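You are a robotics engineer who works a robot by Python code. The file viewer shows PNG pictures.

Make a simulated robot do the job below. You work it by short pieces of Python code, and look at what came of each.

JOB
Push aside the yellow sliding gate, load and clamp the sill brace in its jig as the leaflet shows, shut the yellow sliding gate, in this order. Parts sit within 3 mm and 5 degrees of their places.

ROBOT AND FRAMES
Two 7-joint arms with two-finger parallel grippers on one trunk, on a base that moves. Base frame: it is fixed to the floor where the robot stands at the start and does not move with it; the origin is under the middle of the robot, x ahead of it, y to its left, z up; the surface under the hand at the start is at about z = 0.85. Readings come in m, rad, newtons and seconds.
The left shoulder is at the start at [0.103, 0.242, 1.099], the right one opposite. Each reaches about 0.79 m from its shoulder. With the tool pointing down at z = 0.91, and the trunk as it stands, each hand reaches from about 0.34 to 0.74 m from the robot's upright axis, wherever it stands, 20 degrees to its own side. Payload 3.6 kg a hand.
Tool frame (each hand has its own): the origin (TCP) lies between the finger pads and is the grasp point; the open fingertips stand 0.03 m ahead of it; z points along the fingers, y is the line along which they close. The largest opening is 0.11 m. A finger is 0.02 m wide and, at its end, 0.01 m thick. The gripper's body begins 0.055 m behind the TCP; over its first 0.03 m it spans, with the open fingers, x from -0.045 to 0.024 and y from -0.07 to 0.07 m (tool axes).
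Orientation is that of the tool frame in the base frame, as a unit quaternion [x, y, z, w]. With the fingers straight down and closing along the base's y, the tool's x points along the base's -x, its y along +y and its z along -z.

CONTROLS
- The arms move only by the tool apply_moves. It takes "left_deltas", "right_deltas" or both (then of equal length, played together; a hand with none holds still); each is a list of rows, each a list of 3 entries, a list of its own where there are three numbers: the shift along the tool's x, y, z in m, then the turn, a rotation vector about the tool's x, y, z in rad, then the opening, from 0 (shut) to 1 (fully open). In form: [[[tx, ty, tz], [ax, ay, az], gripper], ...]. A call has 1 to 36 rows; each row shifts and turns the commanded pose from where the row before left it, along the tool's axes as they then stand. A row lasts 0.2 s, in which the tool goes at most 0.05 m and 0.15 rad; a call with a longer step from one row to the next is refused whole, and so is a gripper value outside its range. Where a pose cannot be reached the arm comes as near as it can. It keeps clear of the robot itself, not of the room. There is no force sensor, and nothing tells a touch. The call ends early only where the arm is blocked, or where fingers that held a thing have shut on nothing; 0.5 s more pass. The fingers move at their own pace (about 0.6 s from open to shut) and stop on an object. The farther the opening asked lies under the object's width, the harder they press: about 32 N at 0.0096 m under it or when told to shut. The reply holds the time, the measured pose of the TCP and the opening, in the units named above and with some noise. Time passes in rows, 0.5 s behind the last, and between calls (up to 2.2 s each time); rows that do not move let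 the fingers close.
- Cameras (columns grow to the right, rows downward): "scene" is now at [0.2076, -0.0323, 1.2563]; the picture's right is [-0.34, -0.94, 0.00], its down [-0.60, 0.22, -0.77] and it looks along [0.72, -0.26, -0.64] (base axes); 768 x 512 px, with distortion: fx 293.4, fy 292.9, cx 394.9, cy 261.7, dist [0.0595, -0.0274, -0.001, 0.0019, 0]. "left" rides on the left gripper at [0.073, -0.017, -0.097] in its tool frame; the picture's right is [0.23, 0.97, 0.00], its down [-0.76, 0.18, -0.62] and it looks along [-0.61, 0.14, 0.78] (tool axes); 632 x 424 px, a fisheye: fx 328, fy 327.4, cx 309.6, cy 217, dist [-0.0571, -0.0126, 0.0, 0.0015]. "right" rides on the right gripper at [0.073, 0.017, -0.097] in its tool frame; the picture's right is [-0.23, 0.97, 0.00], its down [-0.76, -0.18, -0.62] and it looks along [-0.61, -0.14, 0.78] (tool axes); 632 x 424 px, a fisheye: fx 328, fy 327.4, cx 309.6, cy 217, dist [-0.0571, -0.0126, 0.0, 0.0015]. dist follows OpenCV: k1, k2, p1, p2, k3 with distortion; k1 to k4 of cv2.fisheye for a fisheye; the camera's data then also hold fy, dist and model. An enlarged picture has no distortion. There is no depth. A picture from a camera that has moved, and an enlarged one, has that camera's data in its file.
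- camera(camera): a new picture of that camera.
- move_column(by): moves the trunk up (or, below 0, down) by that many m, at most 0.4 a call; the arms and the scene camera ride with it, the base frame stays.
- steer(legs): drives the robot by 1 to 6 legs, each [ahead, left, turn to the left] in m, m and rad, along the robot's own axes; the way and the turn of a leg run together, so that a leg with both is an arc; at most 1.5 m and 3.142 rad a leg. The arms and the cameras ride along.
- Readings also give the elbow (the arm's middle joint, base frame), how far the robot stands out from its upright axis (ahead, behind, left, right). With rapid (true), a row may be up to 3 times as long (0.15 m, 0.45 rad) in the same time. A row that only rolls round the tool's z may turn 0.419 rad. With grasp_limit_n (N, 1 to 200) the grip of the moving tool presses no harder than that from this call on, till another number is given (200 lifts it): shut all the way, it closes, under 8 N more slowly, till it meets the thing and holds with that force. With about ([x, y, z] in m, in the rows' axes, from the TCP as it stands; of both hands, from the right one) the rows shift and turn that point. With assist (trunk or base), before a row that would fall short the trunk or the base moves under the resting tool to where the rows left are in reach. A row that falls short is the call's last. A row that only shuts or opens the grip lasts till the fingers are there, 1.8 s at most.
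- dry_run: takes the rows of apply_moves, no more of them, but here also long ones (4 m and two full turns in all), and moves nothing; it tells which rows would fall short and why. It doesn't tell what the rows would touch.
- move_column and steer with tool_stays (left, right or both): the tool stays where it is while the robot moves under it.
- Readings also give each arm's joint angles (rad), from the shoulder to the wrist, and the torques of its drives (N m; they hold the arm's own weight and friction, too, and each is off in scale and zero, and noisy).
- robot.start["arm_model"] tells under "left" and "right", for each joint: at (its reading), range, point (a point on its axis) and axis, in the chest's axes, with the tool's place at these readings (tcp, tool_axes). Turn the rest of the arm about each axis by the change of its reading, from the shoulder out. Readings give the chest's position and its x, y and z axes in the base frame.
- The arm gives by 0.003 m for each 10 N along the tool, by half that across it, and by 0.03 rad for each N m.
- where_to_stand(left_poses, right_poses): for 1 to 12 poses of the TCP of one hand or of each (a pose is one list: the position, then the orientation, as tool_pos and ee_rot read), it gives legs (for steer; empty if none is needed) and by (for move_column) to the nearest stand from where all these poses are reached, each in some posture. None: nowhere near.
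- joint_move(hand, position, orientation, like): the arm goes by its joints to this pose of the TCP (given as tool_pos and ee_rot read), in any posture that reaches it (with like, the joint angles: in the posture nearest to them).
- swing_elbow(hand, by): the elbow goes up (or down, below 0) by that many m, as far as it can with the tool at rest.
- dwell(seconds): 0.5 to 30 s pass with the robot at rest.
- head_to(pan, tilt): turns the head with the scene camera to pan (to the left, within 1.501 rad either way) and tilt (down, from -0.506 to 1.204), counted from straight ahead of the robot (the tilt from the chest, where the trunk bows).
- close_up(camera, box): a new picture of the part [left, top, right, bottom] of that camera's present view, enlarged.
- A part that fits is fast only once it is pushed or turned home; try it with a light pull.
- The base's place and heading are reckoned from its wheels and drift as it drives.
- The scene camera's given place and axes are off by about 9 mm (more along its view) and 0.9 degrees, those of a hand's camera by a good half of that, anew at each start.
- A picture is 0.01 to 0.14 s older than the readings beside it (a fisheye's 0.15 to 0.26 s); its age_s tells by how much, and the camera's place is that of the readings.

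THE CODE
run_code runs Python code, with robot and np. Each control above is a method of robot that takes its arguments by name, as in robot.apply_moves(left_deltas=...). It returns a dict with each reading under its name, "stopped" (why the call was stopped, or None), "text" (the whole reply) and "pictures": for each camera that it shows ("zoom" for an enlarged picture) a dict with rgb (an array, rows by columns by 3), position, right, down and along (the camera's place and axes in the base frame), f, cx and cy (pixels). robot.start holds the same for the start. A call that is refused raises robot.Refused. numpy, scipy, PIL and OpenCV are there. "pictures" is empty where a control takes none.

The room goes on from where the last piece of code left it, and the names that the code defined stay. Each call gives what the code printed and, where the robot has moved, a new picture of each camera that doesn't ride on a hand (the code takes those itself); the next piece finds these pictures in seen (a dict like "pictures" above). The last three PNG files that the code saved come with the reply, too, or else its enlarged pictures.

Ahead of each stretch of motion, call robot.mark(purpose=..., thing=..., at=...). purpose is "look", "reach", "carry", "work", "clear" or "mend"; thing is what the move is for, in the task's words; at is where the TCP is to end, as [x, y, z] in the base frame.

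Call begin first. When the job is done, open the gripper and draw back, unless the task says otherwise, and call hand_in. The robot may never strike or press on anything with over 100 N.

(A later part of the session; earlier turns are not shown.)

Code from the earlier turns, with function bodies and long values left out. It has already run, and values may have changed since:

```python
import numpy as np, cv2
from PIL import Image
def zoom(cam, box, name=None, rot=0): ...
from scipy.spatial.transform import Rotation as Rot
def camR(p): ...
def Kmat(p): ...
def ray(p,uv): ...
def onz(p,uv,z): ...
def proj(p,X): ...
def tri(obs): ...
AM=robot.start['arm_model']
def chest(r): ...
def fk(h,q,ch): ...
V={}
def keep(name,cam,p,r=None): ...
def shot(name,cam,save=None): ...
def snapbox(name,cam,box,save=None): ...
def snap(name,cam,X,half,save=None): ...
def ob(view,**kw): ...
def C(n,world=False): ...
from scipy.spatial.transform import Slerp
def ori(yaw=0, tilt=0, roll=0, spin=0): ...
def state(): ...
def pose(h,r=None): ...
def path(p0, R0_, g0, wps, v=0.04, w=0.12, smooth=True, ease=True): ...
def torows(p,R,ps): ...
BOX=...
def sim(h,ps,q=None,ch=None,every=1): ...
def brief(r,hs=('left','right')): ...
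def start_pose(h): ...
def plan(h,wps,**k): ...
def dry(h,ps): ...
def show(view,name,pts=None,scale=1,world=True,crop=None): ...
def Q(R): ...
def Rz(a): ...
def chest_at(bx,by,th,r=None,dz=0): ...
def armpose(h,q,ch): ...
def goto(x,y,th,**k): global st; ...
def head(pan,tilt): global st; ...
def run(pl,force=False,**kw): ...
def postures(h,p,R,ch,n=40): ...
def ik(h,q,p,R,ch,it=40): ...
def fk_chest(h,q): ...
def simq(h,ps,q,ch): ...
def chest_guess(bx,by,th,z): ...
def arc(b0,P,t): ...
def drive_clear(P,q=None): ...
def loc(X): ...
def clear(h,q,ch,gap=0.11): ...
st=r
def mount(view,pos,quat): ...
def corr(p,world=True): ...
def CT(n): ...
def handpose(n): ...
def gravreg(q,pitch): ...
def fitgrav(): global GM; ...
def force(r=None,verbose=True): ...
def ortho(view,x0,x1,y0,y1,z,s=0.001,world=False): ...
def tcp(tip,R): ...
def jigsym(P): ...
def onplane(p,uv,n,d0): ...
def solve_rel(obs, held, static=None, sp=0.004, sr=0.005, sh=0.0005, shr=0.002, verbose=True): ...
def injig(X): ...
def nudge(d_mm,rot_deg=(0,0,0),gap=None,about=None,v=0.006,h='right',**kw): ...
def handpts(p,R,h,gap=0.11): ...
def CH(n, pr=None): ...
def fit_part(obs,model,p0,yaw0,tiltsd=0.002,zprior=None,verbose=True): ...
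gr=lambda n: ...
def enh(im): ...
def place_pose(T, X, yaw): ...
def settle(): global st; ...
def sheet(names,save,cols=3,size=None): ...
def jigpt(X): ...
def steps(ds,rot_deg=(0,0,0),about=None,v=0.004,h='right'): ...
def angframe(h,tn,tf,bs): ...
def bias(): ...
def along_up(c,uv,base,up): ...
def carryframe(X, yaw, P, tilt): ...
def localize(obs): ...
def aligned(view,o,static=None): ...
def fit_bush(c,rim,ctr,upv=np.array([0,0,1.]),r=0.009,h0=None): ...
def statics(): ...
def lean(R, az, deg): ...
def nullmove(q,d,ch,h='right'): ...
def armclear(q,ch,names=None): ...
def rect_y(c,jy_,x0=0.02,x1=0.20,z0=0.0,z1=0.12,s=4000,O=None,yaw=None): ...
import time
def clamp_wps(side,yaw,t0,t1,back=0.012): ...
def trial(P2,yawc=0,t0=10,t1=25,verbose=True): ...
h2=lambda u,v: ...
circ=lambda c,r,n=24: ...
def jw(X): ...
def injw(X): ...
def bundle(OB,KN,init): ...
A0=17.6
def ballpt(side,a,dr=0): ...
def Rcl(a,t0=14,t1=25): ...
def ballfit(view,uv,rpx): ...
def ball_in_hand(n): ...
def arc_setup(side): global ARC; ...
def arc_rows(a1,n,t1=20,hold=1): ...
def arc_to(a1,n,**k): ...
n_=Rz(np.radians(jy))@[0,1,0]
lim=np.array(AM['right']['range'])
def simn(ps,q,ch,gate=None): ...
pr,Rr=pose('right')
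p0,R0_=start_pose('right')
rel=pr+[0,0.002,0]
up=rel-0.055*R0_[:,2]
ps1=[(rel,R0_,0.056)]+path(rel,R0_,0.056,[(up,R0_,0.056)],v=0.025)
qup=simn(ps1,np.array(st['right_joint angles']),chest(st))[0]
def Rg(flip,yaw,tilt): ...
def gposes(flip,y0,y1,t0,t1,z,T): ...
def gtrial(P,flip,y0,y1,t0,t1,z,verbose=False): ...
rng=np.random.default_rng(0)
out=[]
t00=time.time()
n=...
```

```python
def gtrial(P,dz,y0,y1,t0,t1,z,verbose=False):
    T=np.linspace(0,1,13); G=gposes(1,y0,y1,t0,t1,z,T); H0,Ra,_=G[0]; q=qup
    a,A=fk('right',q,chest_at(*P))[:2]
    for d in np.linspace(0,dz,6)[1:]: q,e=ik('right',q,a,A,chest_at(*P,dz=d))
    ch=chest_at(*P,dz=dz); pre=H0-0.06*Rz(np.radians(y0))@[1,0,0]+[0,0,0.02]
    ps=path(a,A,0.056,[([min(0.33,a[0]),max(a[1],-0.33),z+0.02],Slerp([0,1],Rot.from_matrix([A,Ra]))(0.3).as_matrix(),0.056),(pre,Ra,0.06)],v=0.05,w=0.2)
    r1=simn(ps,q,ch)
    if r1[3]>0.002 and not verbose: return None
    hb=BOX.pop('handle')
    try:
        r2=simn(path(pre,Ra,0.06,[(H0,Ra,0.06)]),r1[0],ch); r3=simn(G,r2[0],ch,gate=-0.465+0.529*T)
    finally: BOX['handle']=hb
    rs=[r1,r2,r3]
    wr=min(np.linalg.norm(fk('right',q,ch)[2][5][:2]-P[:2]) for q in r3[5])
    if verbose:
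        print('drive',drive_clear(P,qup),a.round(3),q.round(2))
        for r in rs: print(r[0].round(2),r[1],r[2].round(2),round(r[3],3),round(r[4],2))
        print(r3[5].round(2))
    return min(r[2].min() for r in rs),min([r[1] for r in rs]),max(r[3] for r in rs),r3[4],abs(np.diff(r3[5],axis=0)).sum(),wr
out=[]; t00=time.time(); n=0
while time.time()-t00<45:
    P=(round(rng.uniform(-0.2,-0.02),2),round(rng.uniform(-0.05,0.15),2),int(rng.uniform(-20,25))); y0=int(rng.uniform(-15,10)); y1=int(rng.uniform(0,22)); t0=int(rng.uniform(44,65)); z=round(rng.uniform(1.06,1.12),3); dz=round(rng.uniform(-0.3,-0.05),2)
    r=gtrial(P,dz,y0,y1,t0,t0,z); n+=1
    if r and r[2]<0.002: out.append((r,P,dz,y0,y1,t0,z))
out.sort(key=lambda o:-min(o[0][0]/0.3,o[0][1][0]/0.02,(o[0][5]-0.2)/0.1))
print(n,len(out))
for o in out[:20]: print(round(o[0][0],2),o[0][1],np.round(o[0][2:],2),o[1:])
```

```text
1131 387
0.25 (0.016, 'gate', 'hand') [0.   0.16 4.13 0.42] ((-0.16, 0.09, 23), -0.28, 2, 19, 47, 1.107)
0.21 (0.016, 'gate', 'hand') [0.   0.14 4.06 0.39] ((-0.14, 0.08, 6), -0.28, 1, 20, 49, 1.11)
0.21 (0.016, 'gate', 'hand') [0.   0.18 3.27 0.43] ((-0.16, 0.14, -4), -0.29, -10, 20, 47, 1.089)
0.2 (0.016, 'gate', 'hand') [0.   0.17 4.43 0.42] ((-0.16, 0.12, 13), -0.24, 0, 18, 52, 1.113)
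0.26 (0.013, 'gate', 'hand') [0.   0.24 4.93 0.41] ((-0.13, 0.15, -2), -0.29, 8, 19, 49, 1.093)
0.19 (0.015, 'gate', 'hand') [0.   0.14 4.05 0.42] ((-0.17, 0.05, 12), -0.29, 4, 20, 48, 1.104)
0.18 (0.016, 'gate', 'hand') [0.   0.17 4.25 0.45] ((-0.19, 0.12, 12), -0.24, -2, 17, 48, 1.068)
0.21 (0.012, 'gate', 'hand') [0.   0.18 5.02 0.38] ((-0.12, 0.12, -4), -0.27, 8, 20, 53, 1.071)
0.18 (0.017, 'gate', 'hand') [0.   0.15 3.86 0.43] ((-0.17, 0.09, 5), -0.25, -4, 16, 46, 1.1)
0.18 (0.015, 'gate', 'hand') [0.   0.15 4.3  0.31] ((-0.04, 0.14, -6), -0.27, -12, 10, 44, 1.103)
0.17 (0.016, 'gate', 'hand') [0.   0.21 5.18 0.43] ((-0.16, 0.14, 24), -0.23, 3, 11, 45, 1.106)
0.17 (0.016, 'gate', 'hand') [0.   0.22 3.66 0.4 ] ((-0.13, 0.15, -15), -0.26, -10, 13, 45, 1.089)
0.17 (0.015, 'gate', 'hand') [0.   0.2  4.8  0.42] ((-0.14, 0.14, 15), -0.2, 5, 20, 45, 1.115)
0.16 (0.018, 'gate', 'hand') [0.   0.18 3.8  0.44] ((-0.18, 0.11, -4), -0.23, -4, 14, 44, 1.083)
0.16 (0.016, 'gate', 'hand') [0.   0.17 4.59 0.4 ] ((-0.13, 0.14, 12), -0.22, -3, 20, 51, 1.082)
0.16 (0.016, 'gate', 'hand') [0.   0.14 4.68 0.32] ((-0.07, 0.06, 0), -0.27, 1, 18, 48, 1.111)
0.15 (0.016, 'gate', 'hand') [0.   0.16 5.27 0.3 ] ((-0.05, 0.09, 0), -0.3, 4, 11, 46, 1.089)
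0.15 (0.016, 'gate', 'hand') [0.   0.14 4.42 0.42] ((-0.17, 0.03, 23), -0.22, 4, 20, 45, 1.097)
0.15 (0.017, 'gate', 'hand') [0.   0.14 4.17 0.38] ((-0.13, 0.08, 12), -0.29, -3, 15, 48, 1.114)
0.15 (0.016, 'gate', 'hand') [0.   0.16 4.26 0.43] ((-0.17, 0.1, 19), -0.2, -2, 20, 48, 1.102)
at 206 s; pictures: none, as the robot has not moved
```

```python
gtrial((-0.16, 0.09, 23), -0.28, 2, 19, 47, 47,1.107,True)
out2=[]; t00=time.time(); n=0
while time.time()-t00<45:
    P=(round(rng.uniform(-0.18,0.0),2),round(rng.uniform(-0.05,0.18),2),int(rng.uniform(-20,28))); y0=int(rng.uniform(0,40)); y1=int(rng.uniform(25,55)); t0=int(rng.uniform(34,50));t1=int(rng.uniform(25,45)); z=round(rng.uniform(1.08,1.11),3)
    r=gtrial(P,0,y0,y1,t0,t1,z); n+=1
    if r and r[2]<0.002: out2.append((r,P,0,y0,y1,t0,t1,z))
out2.sort(key=lambda o:-min(o[0][0]/0.3,o[0][1][0]/0.012,(o[0][5]-0.2)/0.1))
print(n,len(out2))
for o in out2[:20]: print(round(o[0][0],2),o[0][1],np.round(o[0][2:],2),o[1:])
```

```text
drive (0.034, 'ballL', 'hand') [ 0.29  -0.203  1.08 ] [ 1.43  1.65 -0.79  2.22 -2.4   2.42  0.12]
[ 1.76  2.08 -1.06  1.56 -2.04  1.69 -0.68] (0.027, 'handle', 'hand') [1.2  0.48 1.5  0.3  0.4  0.38 2.32] 0.0 0.19
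[ 1.78  1.94 -1.16  1.44 -2.05  1.58 -0.64] (0.017, 'gate', 'hand') [1.19 0.52 1.4  0.98 0.81 1.2  2.34] 0.0 0.07
[ 1.79  1.03 -1.27  2.16 -2.61  1.92  0.51] (0.016, 'gate', 'hand') [1.15 0.6  1.29 0.27 0.25 0.94 2.37] 0.0 0.16
[[ 1.78  1.94 -1.16  1.44 -2.05  1.58 -0.64]
 [ 1.8   1.96 -1.19  1.6  -2.06  1.57 -0.51]
 [ 1.81  1.96 -1.21  1.75 -2.08  1.57 -0.38]
 [ 1.81  1.95 -1.22  1.87 -2.11  1.57 -0.26]
 [ 1.81  1.91 -1.22  1.98 -2.15  1.58 -0.15]
 [ 1.81  1.85 -1.22  2.06 -2.19  1.61 -0.03]
 [ 1.8   1.78 -1.21  2.14 -2.24  1.64  0.08]
 [ 1.79  1.68 -1.2   2.19 -2.3   1.68  0.18]
 [ 1.78  1.57 -1.2   2.22 -2.36  1.73  0.27]
 [ 1.78  1.44 -1.21  2.24 -2.43  1.79  0.35]
 [ 1.78  1.31 -1.22  2.23 -2.5   1.85  0.41]
 [ 1.79  1.17 -1.25  2.21 -2.56  1.89  0.47]
 [ 1.79  1.03 -1.27  2.16 -2.61  1.92  0.51]]
1419 787
0.18 (0.006, 'gate', 'hand') [0.   0.3  6.28 0.45] ((-0.14, 0.08, 11), 0, 12, 47, 46, 44, 1.084)
0.17 (0.006, 'gate', 'hand') [0.   0.23 6.32 0.47] ((-0.16, 0.11, 19), 0, 10, 41, 39, 43, 1.096)
0.14 (0.006, 'gate', 'hand') [0.   0.26 5.62 0.4 ] ((-0.05, 0.15, -15), 0, 19, 47, 40, 44, 1.096)
0.13 (0.005, 'gate', 'hand') [0.   0.19 4.1  0.46] ((-0.13, 0.11, -9), 0, 9, 49, 41, 44, 1.082)
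0.14 (0.005, 'gate', 'hand') [0.   0.2  5.18 0.47] ((-0.18, 0.05, 4), 0, 19, 38, 39, 42, 1.099)
0.12 (0.005, 'gate', 'hand') [0.   0.36 8.8  0.47] ((-0.17, 0.12, 19), 0, 23, 37, 46, 44, 1.105)
0.12 (0.008, 'gate', 'hand') [0.   0.32 8.12 0.44] ((-0.11, 0.16, 10), 0, 10, 41, 47, 44, 1.09)
0.19 (0.004, 'gate', 'hand') [0.   0.22 6.2  0.39] ((-0.05, 0.13, -2), 0, 21, 46, 40, 43, 1.103)
0.19 (0.004, 'gate', 'hand') [0.   0.54 9.86 0.44] ((-0.13, 0.16, -1), 0, 23, 28, 48, 40, 1.105)
0.15 (0.004, 'gate', 'hand') [0.   0.23 6.3  0.44] ((-0.12, 0.11, 17), 0, 13, 43, 38, 42, 1.106)
0.13 (0.004, 'gate', 'hand') [0.   0.32 7.45 0.44] ((-0.12, 0.11, 14), 0, 17, 43, 44, 42, 1.09)
0.13 (0.004, 'gate', 'hand') [0.   0.25 6.52 0.45] ((-0.11, 0.13, 23), 0, 10, 51, 38, 44, 1.106)
0.12 (0.004, 'gate', 'hand') [0.   0.26 7.32 0.47] ((-0.16, 0.13, 16), 0, 17, 36, 38, 43, 1.093)
0.14 (0.004, 'gate', 'hand') [0.   0.13 3.77 0.39] ((-0.06, 0.07, 2), 0, 5, 52, 37, 44, 1.103)
0.13 (0.004, 'gate', 'hand') [0.   0.33 8.74 0.4 ] ((-0.06, 0.17, -3), 0, 24, 36, 45, 41, 1.093)
0.09 (0.004, 'gate', 'hand') [0.   0.34 7.88 0.45] ((-0.17, 0.08, -6), 0, 25, 26, 46, 40, 1.082)
0.09 (0.006, 'gate', 'hand') [0.   0.13 3.44 0.41] ((-0.11, 0.05, -1), 0, 4, 45, 36, 44, 1.085)
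0.09 (0.007, 'gate', 'hand') [0.   0.19 5.07 0.34] ((-0.02, 0.13, -18), 0, 9, 38, 37, 44, 1.091)
0.08 (0.007, 'gate', 'hand') [0.   0.2  5.37 0.37] ((-0.06, 0.13, -12), 0, 7, 31, 39, 41, 1.095)
0.08 (0.005, 'gate', 'hand') [0.   0.39 7.59 0.44] ((-0.17, 0.06, -3), 0, 22, 25, 47, 40, 1.083)
at 206 s; pictures: none, as the robot has not moved
```

```python
print({k:v for k,v in robot.start.items() if k in('stands out','chest position','chest axes','trunk travel left (down, up)')})
def floor(n,s=150):
    c=C(n,True); xs=np.arange(0.6,-1.6,-1/s); ys=np.arange(1.3,-0.9,-1/s); Y,X=np.meshgrid(ys,xs); Pw=np.c_[X.ravel(),Y.ravel(),0*X.ravel()]
    uv=proj(c,Pw); ok=((Pw-c['position'])@c['along'])>0.25*np.linalg.norm(Pw-c['position'],axis=1); uv[~ok]=-10
    uv=uv.reshape(X.shape+(2,)).astype(np.float32); im=cv2.remap(c['rgb'],uv[...,0],uv[...,1],cv2.INTER_LINEAR).copy()
    cv2.circle(im,(int(1.3*s),int(0.6*s)),int(0.27*s),(0,0,255)); cv2.circle(im,(int(1.2*s),int(0.78*s)),int(0.27*s),(255,0,0)); cv2.putText(im,n,(2,12),0,0.5,(255,0,255)); return im
shot('R101','right'); shot('L101','left')
ns=[n for n in V if V[n]['cam']!='scene' and V[n]['rgb'].shape[0]==424]; ims=[floor(n) for n in ns]
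sc=[(im[120:170,140:220].sum(2)>330).mean() for im in ims]; o=np.argsort(sc)[::-1][:12]
Image.fromarray(np.vstack([np.hstack([ims[i] for i in o[k:k+4]]) for k in (0,4,8)])).save('a.png')
```

```text
{'trunk travel left (down, up)': [-0.217, 0.547], 'stands out': [0.447, 0.271, 0.447, 0.444], 'chest position': [0.0834, -0.0002, 1.1027], 'chest axes': [[0.9725, 0.0, -0.2328], [0.0, 1.0, 0.0], [0.2328, 0.0, 0.9725]]}
at 206 s; pictures: a.png
```

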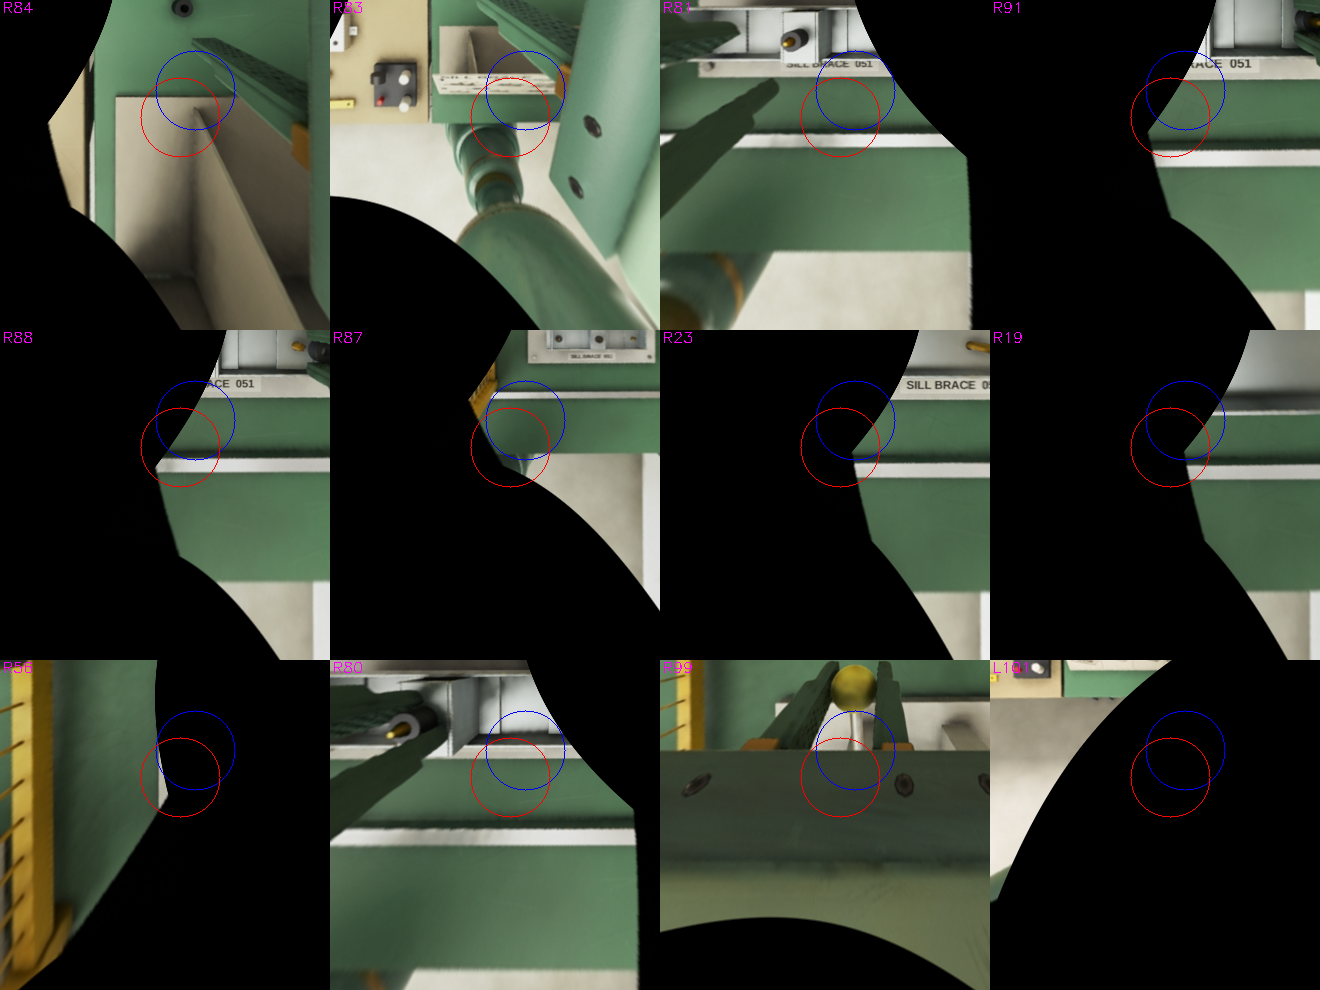

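```python
print(V['S7b']['st'])
def chest_at2(P,dz):
    z=1.379+dz; x=np.interp(z,[1.1027,1.379],[0.0834,0.012]); a=np.interp(z,[1.1027,1.379],[0.235,0.03]); Z=Rz(np.radians(P[2]))
    return Z@[x,0,z]+[P[0],P[1],0], Z@Rot.from_euler('y',a).as_matrix()
print(chest_at2((0.1181,0.075,28.5),0),chest(st))
def gtrial(P,dz,y0,y1,t0,t1,z,verbose=False):
    T=np.linspace(0,1,13); G=gposes(1,y0,y1,t0,t1,z,T); H0,Ra,_=G[0]; q=qup
    a,A=fk('right',q,chest_at(*P))[:2]
    for d in np.linspace(0,dz,6)[1:]: q,e=ik('right',q,a,A,chest_at2(P,d))
    ch=chest_at2(P,dz); pre=H0-0.06*Rz(np.radians(y0))@[1,0,0]+[0,0,0.02]
    ps=path(a,A,0.056,[([min(0.33,a[0]),max(a[1],-0.33),z+0.02],Slerp([0,1],Rot.from_matrix([A,Ra]))(0.3).as_matrix(),0.056),(pre,Ra,0.06)],v=0.05,w=0.2)
    r1=simn(ps,q,ch)
    if r1[3]>0.002 and not verbose: return None
    hb=BOX.pop('handle')
    try:
        r2=simn(path(pre,Ra,0.06,[(H0,Ra,0.06)]),r1[0],ch); r3=simn(G+[(G[-1][0]+np.array([-0.04,-0.012,0])*k,G[-1][1],0.06) for k in (1,2)],r2[0],ch,gate=-0.465+0.529*np.r_[T,1,1])
    finally: BOX['handle']=hb
    rs=[r1,r2,r3]
    wr=min(np.linalg.norm(fk('right',q,ch)[2][5][:2]-ch[0][:2]) for q in r3[5])
    if verbose:
        print('drive',drive_clear(P,qup),a.round(3),q.round(2))
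        for r in rs: print(r[0].round(2),r[1],r[2].round(2),round(r[3],3),round(r[4],2),armclear(r[0],ch))
        print(r3[5].round(2))
    return min(r[2].min() for r in rs),min([r[1] for r in rs]),max(r[3] for r in rs),r3[4],abs(np.diff(r3[5],axis=0)).sum(),wr
out=[]; t00=time.time(); n=0
while time.time()-t00<45:
    P=(round(rng.uniform(-0.22,-0.05),2),round(rng.uniform(-0.05,0.18),2),int(rng.uniform(-20,25))); y0=int(rng.uniform(-15,10)); y1=int(rng.uniform(10,25)); t0=int(rng.uniform(43,52)); z=round(rng.uniform(1.08,1.11),3); dz=round(rng.uniform(-0.277,-0.12),2)
    r=gtrial(P,dz,y0,y1,t0,t0,z); n+=1
    if r and r[2]<0.002: out.append((r,P,dz,y0,y1,t0,z))
out.sort(key=lambda o:-min(o[0][0]/0.3,o[0][1][0]/0.017,(o[0][5]-0.2)/0.1))
print(n,len(out))
for o in out[:20]: print(round(o[0][0],2),o[0][1],np.round(o[0][2:],2),o[1:])
```

```text
{'stopped': None, '2.19 times; it has an f, cx and cy of its own': ''}
(array([0.1286, 0.0807, 1.379 ]), array([[ 0.8784, -0.4772,  0.0264],
       [ 0.4769,  0.8788,  0.0143],
       [-0.03  ,  0.    ,  0.9996]])) (array([0.1281, 0.0838, 1.3793]), array([[ 0.8784, -0.4773,  0.0259],
       [ 0.4771,  0.8787,  0.0141],
       [-0.0295,  0.    ,  0.9996]]))
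1102 208
0.14 (0.016, 'gate', 'hand') [0.   0.17 5.09 0.32] ((-0.19, 0.13, 0), -0.27, -2, 18, 47, 1.109)
0.13 (0.013, 'gate', 'hand') [0.   0.16 5.45 0.32] ((-0.2, 0.08, 10), -0.27, 8, 23, 46, 1.102)
0.13 (0.015, 'gate', 'hand') [0.   0.21 4.62 0.34] ((-0.19, 0.16, -10), -0.27, 0, 23, 47, 1.102)
0.12 (0.014, 'gate', 'hand') [0.   0.26 5.64 0.35] ((-0.18, 0.18, -4), -0.26, 6, 24, 46, 1.105)
0.11 (0.015, 'gate', 'hand') [0.   0.21 5.39 0.33] ((-0.17, 0.16, -4), -0.26, 5, 22, 45, 1.093)
0.1 (0.015, 'gate', 'hand') [0.   0.15 5.76 0.25] ((-0.14, 0.08, 0), -0.28, 6, 18, 44, 1.083)
0.1 (0.015, 'gate', 'hand') [0.   0.18 5.02 0.36] ((-0.22, 0.12, 11), -0.26, 2, 24, 45, 1.088)
0.1 (0.013, 'gate', 'hand') [0.   0.16 6.02 0.29] ((-0.18, 0.07, 8), -0.25, 9, 15, 45, 1.1)
0.1 (0.014, 'gate', 'hand') [0.   0.21 5.88 0.35] ((-0.22, 0.13, 11), -0.25, 6, 17, 48, 1.105)
0.1 (0.014, 'gate', 'hand') [0.   0.21 5.78 0.3 ] ((-0.16, 0.15, -7), -0.25, 7, 14, 44, 1.093)
0.09 (0.015, 'gate', 'hand') [0.   0.18 5.5  0.3 ] ((-0.18, 0.12, -6), -0.27, 5, 13, 45, 1.083)
0.09 (0.015, 'gate', 'hand') [0.   0.18 5.04 0.32] ((-0.16, 0.17, -3), -0.26, -4, 21, 50, 1.105)
0.09 (0.016, 'gate', 'hand') [0.   0.17 5.87 0.32] ((-0.2, 0.08, 18), -0.28, 4, 17, 43, 1.094)
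0.09 (0.016, 'gate', 'hand') [0.   0.22 4.59 0.33] ((-0.19, 0.15, -15), -0.26, 0, 20, 46, 1.097)
0.08 (0.016, 'gate', 'hand') [0.   0.16 5.22 0.26] ((-0.15, 0.11, -7), -0.27, -2, 18, 51, 1.098)
0.1 (0.013, 'gate', 'hand') [0.   0.16 5.81 0.23] ((-0.09, 0.11, -8), -0.27, 8, 21, 44, 1.105)
0.08 (0.016, 'gate', 'hand') [0.   0.18 5.53 0.29] ((-0.15, 0.13, -4), -0.25, 4, 17, 44, 1.083)
0.08 (0.016, 'gate', 'hand') [0.   0.17 4.84 0.28] ((-0.11, 0.17, -13), -0.24, -8, 18, 46, 1.1)
0.08 (0.016, 'gate', 'hand') [0.   0.15 5.41 0.28] ((-0.17, 0.06, 7), -0.25, -1, 18, 46, 1.1)
0.08 (0.013, 'gate', 'hand') [0.   0.16 5.77 0.27] ((-0.15, 0.1, -2), -0.26, 7, 20, 50, 1.086)
at 206 s; pictures: none, as the robot has not moved
```

```python
Image.fromarray(V['R0handle']['rgb']).save('a.png'); Image.fromarray(V['S4h']['rgb']).save('b.png'); Image.fromarray(V['S0']['rgb']).save('c.png')
out=[]; t00=time.time(); n=0
while time.time()-t00<45:
    P=(round(rng.uniform(-0.2,-0.02),2),round(rng.uniform(-0.05,0.18),2),int(rng.uniform(-15,25))); y0=int(rng.uniform(-15,10)); y1=int(rng.uniform(10,35)); t0=int(rng.uniform(24,40)); z=round(rng.uniform(1.13,1.15),3)
    r=gtrial(P,0,y0,y1,t0,t0,z); n+=1
    if r and r[2]<0.002: out.append((r,P,0,y0,y1,t0,z))
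out.sort(key=lambda o:-min(o[0][0]/0.25,o[0][1][0]/0.014,(o[0][5]-0.2)/0.1))
print(n,len(out))
for o in out[:15]: print(round(o[0][0],2),o[0][1],np.round(o[0][2:],2),o[1:])
```

```text
1359 738
0.16 (0.009, 'gate', 'hand') [0.   0.22 5.   0.4 ] ((-0.17, 0.14, 3), 0, -10, 10, 28, 1.148)
0.15 (0.009, 'gate', 'hand') [0.   0.18 4.32 0.39] ((-0.14, 0.15, -4), 0, -9, 33, 38, 1.141)
0.15 (0.011, 'gate', 'hand') [0.   0.23 5.18 0.41] ((-0.19, 0.13, 2), 0, -1, 23, 34, 1.146)
0.15 (0.009, 'gate', 'hand') [0.   0.2  5.39 0.33] ((-0.08, 0.15, -7), 0, 2, 24, 32, 1.145)
0.15 (0.012, 'gate', 'hand') [0.   0.2  4.63 0.41] ((-0.19, 0.13, 2), 0, -9, 23, 35, 1.146)
0.15 (0.01, 'gate', 'hand') [0.   0.18 5.04 0.37] ((-0.13, 0.13, 1), 0, 2, 30, 34, 1.15)
0.14 (0.013, 'gate', 'hand') [0.   0.25 6.47 0.36] ((-0.09, 0.18, -4), 0, 9, 30, 39, 1.147)
0.14 (0.009, 'gate', 'hand') [0.   0.25 5.66 0.41] ((-0.17, 0.16, 12), 0, 1, 22, 31, 1.149)
0.14 (0.009, 'gate', 'hand') [0.   0.2  5.47 0.39] ((-0.16, 0.13, 12), 0, 2, 22, 31, 1.15)
0.14 (0.011, 'gate', 'hand') [0.   0.25 6.18 0.4 ] ((-0.14, 0.17, 11), 0, 9, 33, 35, 1.145)
0.13 (0.016, 'gate', 'hand') [0.   0.18 4.8  0.39] ((-0.18, 0.08, 9), 0, 0, 29, 37, 1.149)
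0.13 (0.008, 'gate', 'hand') [0.   0.21 4.75 0.4 ] ((-0.2, 0.08, 4), 0, -8, 11, 30, 1.145)
0.13 (0.014, 'gate', 'hand') [0.   0.19 5.01 0.35] ((-0.12, 0.15, -5), 0, -6, 23, 36, 1.147)
0.15 (0.007, 'gate', 'hand') [0.   0.38 4.93 0.43] ((-0.19, 0.17, -6), 0, -14, 28, 38, 1.139)
0.16 (0.007, 'gate', 'hand') [0.   0.23 5.29 0.39] ((-0.15, 0.15, 2), 0, 0, 21, 30, 1.148)
at 206 s; pictures: a.png, b.png, c.png
```

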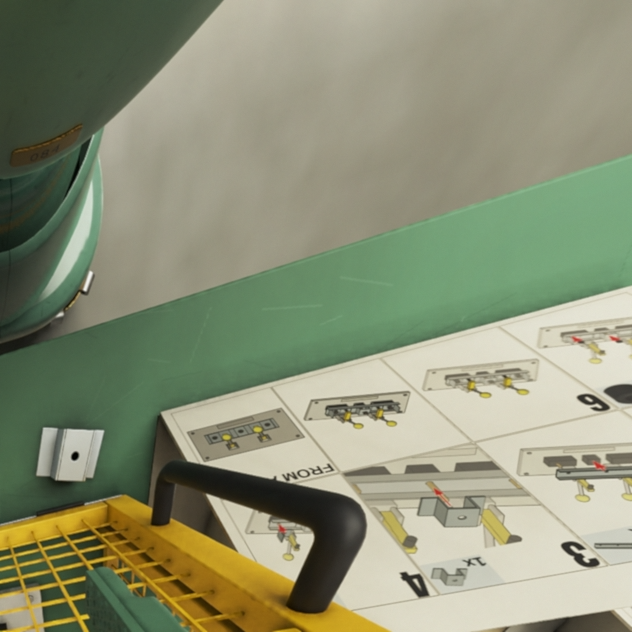

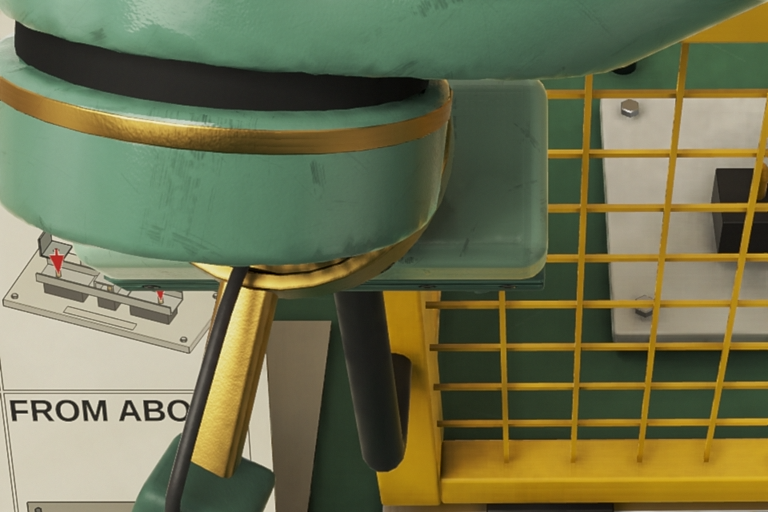

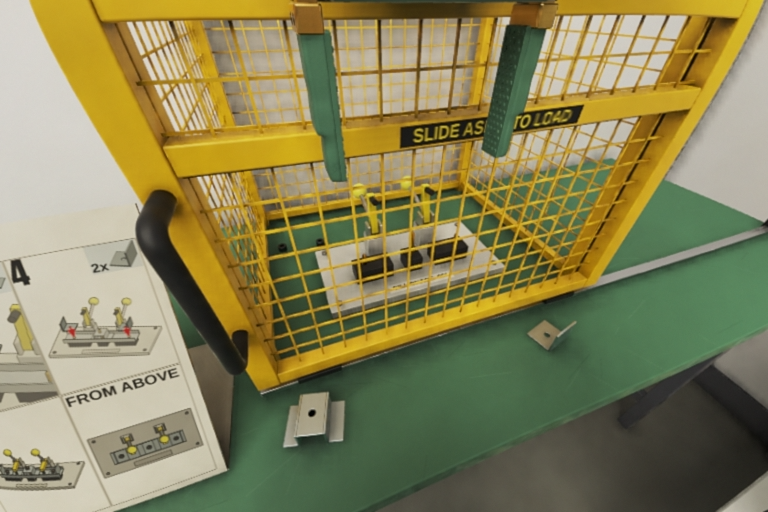

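```python
def elbow_to(q,dz,ch):
    z0=fk('right',q,ch)[2][3][2]; q=np.array(q)
    p,R=fk('right',q,ch)[:2]
    for _ in range(60):
        a,A,pts,axs=fk('right',q,ch)
        if pts[3][2]<=z0+dz: break
        J=np.vstack([np.cross(axs,a-pts).T,axs.T]); n=np.linalg.svd(J)[2][-1]; s=(np.cross(axs[:3],pts[3]-pts[:3]).T@n[:3])[2]
        q=ik('right',q-np.sign(s)*n*0.08,p,R,ch)[0]
    return q
def gtrial(P,de,y0,y1,t0,t1,z,verbose=False):
    T=np.linspace(0,1,13); G=gposes(1,y0,y1,t0,t1,z,T); H0,Ra,_=G[0]; ch=chest_at(*P)
    a,A=fk('right',qup,ch)[:2]; q=elbow_to(qup,de,ch)
    pre=H0-0.06*Rz(np.radians(y0))@[1,0,0]+[0,0,0.02]
    ps=path(a,A,0.056,[([min(0.33,a[0]),max(a[1],-0.33),z+0.02],Slerp([0,1],Rot.from_matrix([A,Ra]))(0.3).as_matrix(),0.056),(pre,Ra,0.06)],v=0.05,w=0.2)
    r1=simn(ps,q,ch)
    if r1[3]>0.002 and not verbose: return None
    hb=BOX.pop('handle')
    try:
        r2=simn(path(pre,Ra,0.06,[(H0,Ra,0.06)]),r1[0],ch); r3=simn(G+[(G[-1][0]+np.array([-0.04,-0.012,0])*k,G[-1][1],0.06) for k in (1,2)],r2[0],ch,gate=-0.465+0.529*np.r_[T,1,1])
    finally: BOX['handle']=hb
    rs=[r1,r2,r3]
    wr=min(np.linalg.norm(fk('right',q,ch)[2][5][:2]-ch[0][:2]) for q in r3[5]); er=min(np.linalg.norm(fk('right',q,ch)[2][3][:2]-ch[0][:2]) for q in r3[5])
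    if verbose:
        print('drive',drive_clear(P,qup),a.round(3),q.round(2))
        for r in rs: print(r[0].round(2),r[1],r[2].round(2),round(r[3],3),round(r[4],2),armclear(r[0],ch))
        print(r3[5].round(2))
    return min(r[2].min() for r in rs),min([r[1] for r in rs]),max(r[3] for r in rs),r3[4],abs(np.diff(r3[5],axis=0)).sum(),wr,er
out=[]; t00=time.time(); n=0
while time.time()-t00<45:
    P=(round(rng.uniform(-0.2,-0.03),2),round(rng.uniform(-0.05,0.18),2),int(rng.uniform(-15,28))); y0=int(rng.uniform(-12,8)); y1=int(rng.uniform(0,22)); t0=int(rng.uniform(44,58)); z=round(rng.uniform(1.08,1.115),3); de=round(rng.uniform(-0.22,-0.08),2)
    r=gtrial(P,de,y0,y1,t0,t0,z); n+=1
    if r and r[2]<0.002: out.append((r,P,de,y0,y1,t0,z))
out.sort(key=lambda o:-min(o[0][0]/0.3,o[0][1][0]/0.016,(o[0][5]-0.2)/0.1))
print(n,len(out))
for o in out[:15]: print(round(o[0][0],2),o[0][1],np.round(o[0][2:],2),o[1:])
o=out[0]; gtrial(o[1],o[2],o[3],o[4],o[5],o[5],o[6],True)
```

```text
403 33
0.01 (0.016, 'gate', 'hand') [0.   0.19 5.68 0.35 0.49] ((-0.18, 0.13, 3), -0.15, -3, 16, 57, 1.098)
0.01 (0.014, 'gate', 'hand') [0.   0.15 5.88 0.25 0.46] ((-0.09, 0.08, -5), -0.21, 6, 18, 56, 1.091)
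0.01 (0.016, 'gate', 'hand') [0.   0.42 8.38 0.32 0.49] ((-0.15, 0.16, 1), -0.21, -7, 4, 57, 1.113)
0.01 (0.014, 'gate', 'hand') [0.   0.21 6.92 0.35 0.46] ((-0.17, 0.12, -2), -0.12, 5, 20, 53, 1.099)
0.01 (0.018, 'gate', 'hand') [0.   0.64 9.66 0.36 0.41] ((-0.19, 0.12, -10), -0.17, -4, 3, 44, 1.104)
0.01 (0.014, 'gate', 'hand') [0.   0.34 8.36 0.23 0.45] ((-0.07, 0.1, -6), -0.12, 5, 9, 55, 1.104)
0.01 (0.018, 'gate', 'hand') [ 0.    1.36 12.19  0.25  0.41] ((-0.07, 0.17, 1), -0.16, -2, 0, 55, 1.096)
0.01 (0.017, 'gate', 'hand') [0.   0.64 8.93 0.22 0.45] ((-0.05, 0.13, -10), -0.19, -4, 7, 56, 1.085)
0.01 (0.017, 'gate', 'hand') [ 0.    0.59 10.68  0.36  0.38] ((-0.2, 0.12, -12), -0.13, 1, 10, 54, 1.09)
0.01 (0.016, 'gate', 'hand') [0.   0.42 8.72 0.26 0.48] ((-0.09, 0.16, -3), -0.1, -6, 0, 54, 1.096)
0.01 (0.014, 'gate', 'hand') [ 0.    1.28 10.12  0.34  0.42] ((-0.18, 0.09, -6), -0.08, 6, 7, 48, 1.089)
0.01 (0.016, 'gate', 'hand') [0.   0.61 8.29 0.34 0.4 ] ((-0.17, 0.1, -14), -0.21, -10, 12, 44, 1.087)
0.01 (0.016, 'gate', 'hand') [0.   0.57 8.08 0.24 0.46] ((-0.05, 0.12, -11), -0.18, 0, 17, 54, 1.104)
0.01 (0.014, 'gate', 'hand') [0.   0.49 8.58 0.29 0.44] ((-0.13, 0.16, -2), -0.12, 5, 0, 57, 1.083)
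0.01 (0.014, 'gate', 'hand') [ 0.    1.27 12.52  0.27  0.49] ((-0.05, 0.18, -6), -0.12, 6, 9, 52, 1.084)
drive (0.034, 'ballL', 'hand') [ 0.143 -0.299  1.08 ] [ 2.22  1.84 -2.56  2.29 -2.67  1.48  0.71]
[ 2.04  1.56 -2.54  1.4  -0.68  0.11 -0.88] (0.036, 'handle', 'hand') [0.62 0.53 0.01 0.17 0.13 1.39 2.12] 0.0 1.07 {'upper': (0.17, 'rack'), 'fore': (0.133, 'rack'), 'wrist': (0.124, 'handle')}
[ 1.43  1.32 -2.    1.1  -0.05  0.18 -1.45] (0.02, 'gate', 'hand') [1.23 1.07 0.3  1.06 2.58 2.68 1.55] 0.0 0.4 {'upper': (0.19, 'rack'), 'fore': (0.107, 'handle'), 'wrist': (0.061, 'handle')}
[ 1.53  0.74 -2.13  2.16  0.4  -1.32 -0.92] (0.016, 'gate', 'hand') [1.26 0.99 0.28 0.36 2.41 1.54 1.55] 0.0 0.19 {'upper': (0.304, 'handle'), 'fore': (0.267, 'postFL'), 'wrist': (0.226, 'postFL')}
[[ 1.43  1.32 -2.    1.1  -0.05  0.18 -1.45]
 [ 1.53  1.35 -2.1   1.28 -0.06  0.03 -1.37]
 [ 1.64  1.34 -2.21  1.43 -0.04 -0.1  -1.32]
 [ 1.7   1.32 -2.27  1.56  0.02 -0.23 -1.3 ]
 [ 1.71  1.29 -2.28  1.66  0.06 -0.35 -1.28]
 [ 1.7   1.24 -2.27  1.75  0.1  -0.47 -1.25]
 [ 1.68  1.18 -2.26  1.81  0.15 -0.58 -1.21]
 [ 1.67  1.1  -2.24  1.86  0.19 -0.69 -1.17]
 [ 1.64  1.01 -2.22  1.9   0.24 -0.79 -1.13]
 [ 1.62  0.91 -2.19  1.91  0.29 -0.88 -1.09]
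 [ 1.61  0.81 -2.16  1.91  0.34 -0.96 -1.06]
 [ 1.59  0.7  -2.14  1.88  0.4  -1.02 -1.04]
 [ 1.57  0.59 -2.11  1.84  0.45 -1.07 -1.02]
 [ 1.55  0.66 -2.12  2.01  0.43 -1.2  -0.97]
 [ 1.53  0.74 -2.13  2.16  0.4  -1.32 -0.92]]
at 206 s; pictures: none, as the robot has not moved
```

```python
def gposes(flip,y0,y1,t0,t1,z,T,b=0.016):
    H0=loc([0.397,-0.481,z]); H1=loc([0.394,0.048,z]); out=[]
    for t in T:
        R=Rg(flip,y0+(y1-y0)*t,t0+(t1-t0)*t); out.append((H0+(H1-H0)*t-b*R[:,2],R,0.02))
    return out
out=[]; t00=time.time(); n=0
while time.time()-t00<40:
    P=(round(rng.uniform(-0.2,-0.08),2),round(rng.uniform(0.03,0.2),2),int(rng.uniform(-10,22))); y0=int(rng.uniform(-12,10)); y1=int(rng.uniform(10,28)); t0=int(rng.uniform(34,42)); t1=int(rng.uniform(35,43)); z=round(rng.uniform(1.125,1.138),3)
    r=gtrial(P,0,y0,y1,t0,t1,z); n+=1
    if r and r[2]<0.002: out.append((r,P,0,y0,y1,t0,t1,z))
out.sort(key=lambda o:-min(o[0][0]/0.12,o[0][1][0]/0.014))
print(n,len(out))
def to_now(ps,P):
    b_=st['robot x, y, heading']; Z=Rz(b_[2]-np.radians(P[2])); return [(Z@(p-[P[0],P[1],0])+[b_[0],b_[1],0],Z@R,g) for p,R,g in ps]
for o in out[:8]:
    print(round(o[0][0],2),o[0][1],np.round(o[0][2:],2),o[1:])
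    G=gposes(1,*o[3:],np.linspace(0,1,9)); ps=[(G[0][0]+[-0.06,0,0.02],G[0][1],0.06)]+G+[(G[-1][0]+[-0.08,-0.025,0.0],G[-1][1],0.06)]
    dry('right',ps1+to_now(ps,o[1]))
gtrial(*out[0][1:],True)
```

```text
1086 642
0.14 (0.017, 'gate', 'hand') [0.   0.4  6.83 0.43 0.52] ((-0.2, 0.17, 6), 0, 3, 25, 37, 42, 1.136)
every row is in reach
0.16 (0.014, 'gate', 'hand') [0.   0.46 7.09 0.41 0.5 ] ((-0.17, 0.18, -3), 0, 4, 26, 41, 40, 1.136)
every row is in reach
0.11 (0.013, 'gate', 'hand') [0.   0.26 5.77 0.37 0.47] ((-0.16, 0.15, -7), 0, -3, 16, 37, 37, 1.137)
every row is in reach
0.11 (0.013, 'gate', 'hand') [0.   0.31 5.76 0.41 0.5 ] ((-0.19, 0.17, 1), 0, -9, 16, 35, 38, 1.135)
every row is in reach
0.13 (0.012, 'gate', 'hand') [0.   0.26 5.64 0.4  0.46] ((-0.2, 0.13, -6), 0, -4, 20, 41, 39, 1.13)
every row is in reach
0.16 (0.012, 'gate', 'hand') [0.   0.32 6.37 0.42 0.52] ((-0.18, 0.18, 4), 0, -1, 25, 38, 40, 1.131)
every row is in reach
0.16 (0.012, 'gate', 'hand') [0.   0.3  5.88 0.4  0.5 ] ((-0.16, 0.18, -3), 0, -2, 26, 39, 38, 1.138)
every row is in reach
0.1 (0.015, 'gate', 'hand') [0.   0.26 6.2  0.41 0.5 ] ((-0.19, 0.17, 3), 0, -7, 12, 41, 37, 1.138)
every row is in reach
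drive (0.034, 'ballL', 'hand') [ 0.145 -0.242  1.08 ] [ 1.2   1.7  -1.67  2.29 -2.56  1.24  0.96]
[ 1.36  1.47 -1.52  0.97 -1.39  0.98 -0.88] (0.04, 'handle', 'hand') [1.61 0.7  0.94 0.16 0.33 1.61 2.12] 0.0 0.33 {'upper': (0.224, 'rack'), 'fore': (0.139, 'rack'), 'wrist': (0.129, 'handle')}
[ 1.36  1.15 -1.5   0.48 -1.31  1.07 -1.1 ] (0.017, 'gate', 'hand') [1.61 1.16 1.05 0.45 1.49 1.79 1.9 ] 0.0 0.22 {'upper': (0.269, 'rack'), 'fore': (0.114, 'gate'), 'wrist': (0.073, 'handle')}
[ 1.41  1.06 -1.67  2.16 -2.73  1.11  0.75] (0.017, 'gate', 'hand') [1.53 1.19 0.89 0.35 0.14 1.75 1.9 ] 0.0 0.4 {'upper': (0.286, 'rack'), 'fore': (0.234, 'postFL'), 'wrist': (0.203, 'postFL')}
[[ 1.36  1.15 -1.5   0.48 -1.31  1.07 -1.1 ]
 [ 1.36  1.29 -1.54  0.88 -1.4   0.92 -0.81]
 [ 1.38  1.35 -1.57  1.11 -1.51  0.85 -0.6 ]
 [ 1.4   1.37 -1.6   1.29 -1.63  0.8  -0.41]
 [ 1.42  1.38 -1.62  1.43 -1.76  0.78 -0.23]
 [ 1.43  1.36 -1.63  1.55 -1.89  0.77 -0.07]
 [ 1.44  1.33 -1.64  1.64 -2.02  0.78  0.08]
 [ 1.44  1.28 -1.64  1.72 -2.14  0.81  0.22]
 [ 1.44  1.22 -1.65  1.77 -2.25  0.84  0.33]
 [ 1.44  1.14 -1.65  1.81 -2.35  0.88  0.43]
 [ 1.44  1.06 -1.64  1.83 -2.43  0.93  0.51]
 [ 1.44  0.96 -1.64  1.84 -2.5   0.97  0.58]
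 [ 1.44  0.86 -1.64  1.82 -2.55  1.01  0.63]
 [ 1.43  0.96 -1.66  2.   -2.64  1.06  0.7 ]
 [ 1.41  1.06 -1.67  2.16 -2.73  1.11  0.75]]
at 206 s; pictures: scene
```

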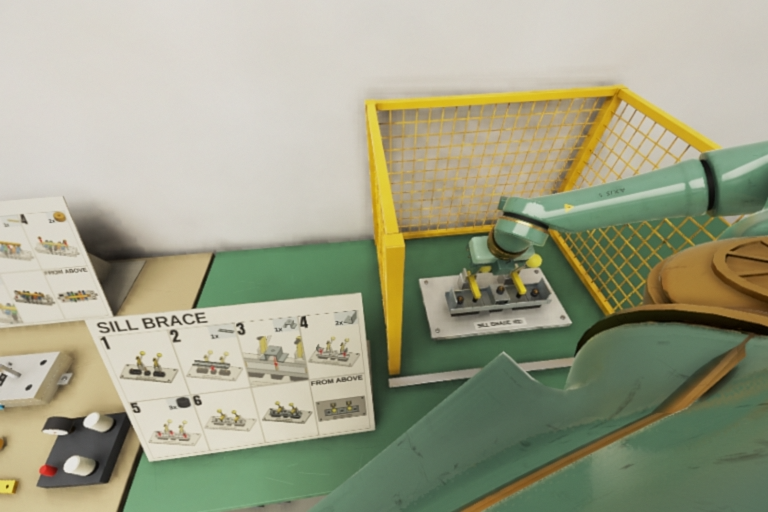

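```python
GP=(-3,16,39,39,1.134)
for P in [(-0.17,0.12,3),(-0.15,0.10,5),(-0.19,0.14,1),(-0.15,0.14,5),(-0.13,0.12,3)]:
    G=gposes(1,*GP,np.linspace(0,1,21)); ps=[(G[0][0]+[-0.06,0,0.02],G[0][1],0.06)]+G+[(G[-1][0]+[-0.08,-0.025,0.0],G[-1][1],0.06)]
    print(P,gtrial(P,0,*GP),drive_clear(P,qup)); dry('right',ps1+to_now(ps,P))
gtrial((-0.17,0.12,3),0,*GP,True)
```

```text
(-0.17, 0.12, 3) (np.float64(0.009999999999999787), (0.015, 'gate', 'hand'), np.float64(0.00021519681781697835), np.float64(0.20580332661542775), np.float64(5.9180946761268824), np.float64(0.36704802265073205), np.float64(0.49222947732849803)) (0.034, 'ballL', 'hand')
every row is in reach
(-0.15, 0.1, 5) (np.float64(0.009999999999999787), (0.015, 'gate', 'hand'), np.float64(0.00023190935180607532), np.float64(0.31321645315926294), np.float64(6.470226752239171), np.float64(0.3412241112260484), np.float64(0.4929971956822352)) (0.034, 'ballL', 'hand')
every row is in reach
(-0.19, 0.14, 1) (np.float64(0.05548876209986142), (0.015, 'gate', 'hand'), np.float64(0.000205300220009558), np.float64(0.2294196937002786), np.float64(5.921645859445895), np.float64(0.3930222347117143), np.float64(0.48987721667812295)) (0.034, 'ballL', 'hand')
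every row is in reach
(-0.15, 0.14, 5) (np.float64(0.009999999999999787), (0.015, 'gate', 'hand'), np.float64(0.000181675633041402), np.float64(0.463916296947507), np.float64(7.090083865088953), np.float64(0.35788887844471745), np.float64(0.508026595992304)) (0.034, 'ballL', 'hand')
every row is in reach
(-0.13, 0.12, 3) (np.float64(0.009999999999999787), (0.015, 'gate', 'hand'), np.float64(0.0002783977311076062), np.float64(0.44220825617428994), np.float64(7.378626336619696), np.float64(0.3307352550297552), np.float64(0.49095238106074873)) (0.034, 'ballL', 'hand')
every row is in reach
drive (0.034, 'ballL', 'hand') [ 0.153 -0.309  1.08 ] [ 1.2   1.7  -1.67  2.29 -2.56  1.24  0.96]
[ 1.34  1.58 -1.53  1.45 -1.71  0.79 -0.26] (0.04, 'handle', 'hand') [1.63 0.72 0.93 0.16 0.32 1.61 2.11] 0.0 0.24 {'upper': (0.16, 'rack'), 'fore': (0.135, 'rack'), 'wrist': (0.13, 'handle')}
[ 1.33  1.36 -1.52  1.15 -1.63  0.79 -0.37] (0.023, 'gate', 'hand') [1.63 1.04 1.04 1.12 1.17 2.08 2.63] 0.0 0.14 {'upper': (0.177, 'rack'), 'fore': (0.119, 'gate'), 'wrist': (0.071, 'handle')}
[ 1.55  0.76 -1.82  2.18 -2.85  1.4   1.03] (0.015, 'gate', 'hand') [1.42 1.03 0.75 0.34 0.01 1.46 1.98] 0.0 0.21 {'upper': (0.294, 'rack'), 'fore': (0.23, 'postFL'), 'wrist': (0.2, 'postFL')}
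[[ 1.33  1.36 -1.52  1.15 -1.63  0.79 -0.37]
 [ 1.35  1.39 -1.55  1.33 -1.78  0.77 -0.17]
 [ 1.37  1.39 -1.57  1.48 -1.93  0.78  0.02]
 [ 1.38  1.38 -1.58  1.6  -2.08  0.81  0.17]
 [ 1.38  1.35 -1.58  1.7  -2.21  0.86  0.31]
 [ 1.39  1.3  -1.59  1.78 -2.32  0.91  0.43]
 [ 1.39  1.24 -1.59  1.85 -2.42  0.98  0.52]
 [ 1.4   1.16 -1.6   1.89 -2.51  1.05  0.6 ]
 [ 1.4   1.07 -1.6   1.92 -2.58  1.12  0.66]
 [ 1.41  0.97 -1.61  1.92 -2.64  1.18  0.71]
 [ 1.42  0.86 -1.62  1.91 -2.69  1.24  0.75]
 [ 1.42  0.75 -1.62  1.88 -2.72  1.29  0.78]
 [ 1.43  0.63 -1.63  1.83 -2.74  1.33  0.8 ]
 [ 1.43  0.71 -1.66  2.01 -2.82  1.4   0.87]
 [ 1.55  0.76 -1.82  2.18 -2.85  1.4   1.03]]
at 206 s; pictures: scene
```

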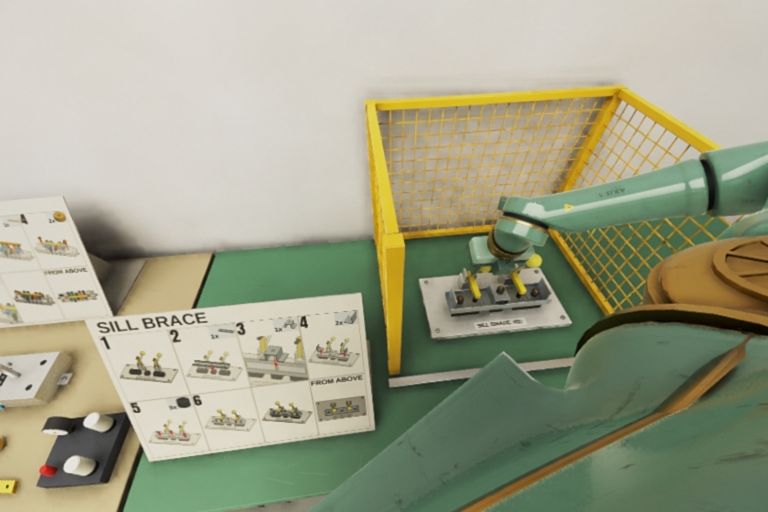

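```python
up=rel-0.05*R0_[:,2]+[0,0,0.04]
ps1=[(rel,R0_,0.056)]+path(rel,R0_,0.056,[(up,R0_,0.056)],v=0.03)
robot.mark(purpose='clear',thing='left toggle clamp',at=[float(x) for x in up])
run({'right':ps1}); qup=np.array(st['right_joint angles'])
P3=(-0.19,0.125,2); print(gtrial(P3,0,*GP),drive_clear(P3))
snap('S102z','scene',jigpt([0.02,-0.005,0.05]),0.105,'a.png'); snap('R102z','right',jigpt([0.01,0,0.03]),0.13,'b.png'); snap('L102z','left',jigpt([0.01,0,0.03]),0.12,'c.png')
for s_,a in ((1,A0+100),(-1,A0+100)):
    c=C('S102z'); X=ballpt(s_,a); o3,d3,al3,fr=ballfit('S102z',proj(c,X)[0],c['f']*0.0165/np.linalg.norm(X-c['position'])); t=(n_@X-n_@o3)/(n_@d3); X=injig(o3+t*d3); print('ball',s_,X,np.degrees(np.arctan2(X[2]-31.7,X[0]-63.5))-A0,fr)
```

```text
t 207.1 stopped None base [0.1183, 0.0749, 0.497] chest [0.1286, 0.0828, 1.3781]
right [0.5963, -0.1768, 1.116] [0.986, 0.0, 0.164, 0.001] gap 0.0556 
  q [1.307, 1.754, -1.642, 2.328, -2.489, 1.347, 0.838] 
  tq [6.03, 4.22, 5.95, 1.31, -0.16, -0.1, -0.07] elbow [0.388, -0.4072, 1.385]
  err mm [ 0.4 -3.   0.2] deg [-0.11 -0.01 -0.02]
["right joints allow a turn about the tool's z of: [2.269, -3.84]"]
(np.float64(0.05041325723986656), (0.015, 'gate', 'hand'), np.float64(8.95666705550374e-05), np.float64(0.2171794612136414), np.float64(5.7359925982775), np.float64(0.3868812408510769), np.float64(0.4878270231138422)) (0.059, 'ballL', 'hand')
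ball 1 [ 12.9  56.3 128.3] 100.04597536373865 1.0
ball -1 [ 13.2 -56.9 127.3] 100.1511297474953 1.0
at 207 s; pictures: scene, a.png, b.png, c.png
```

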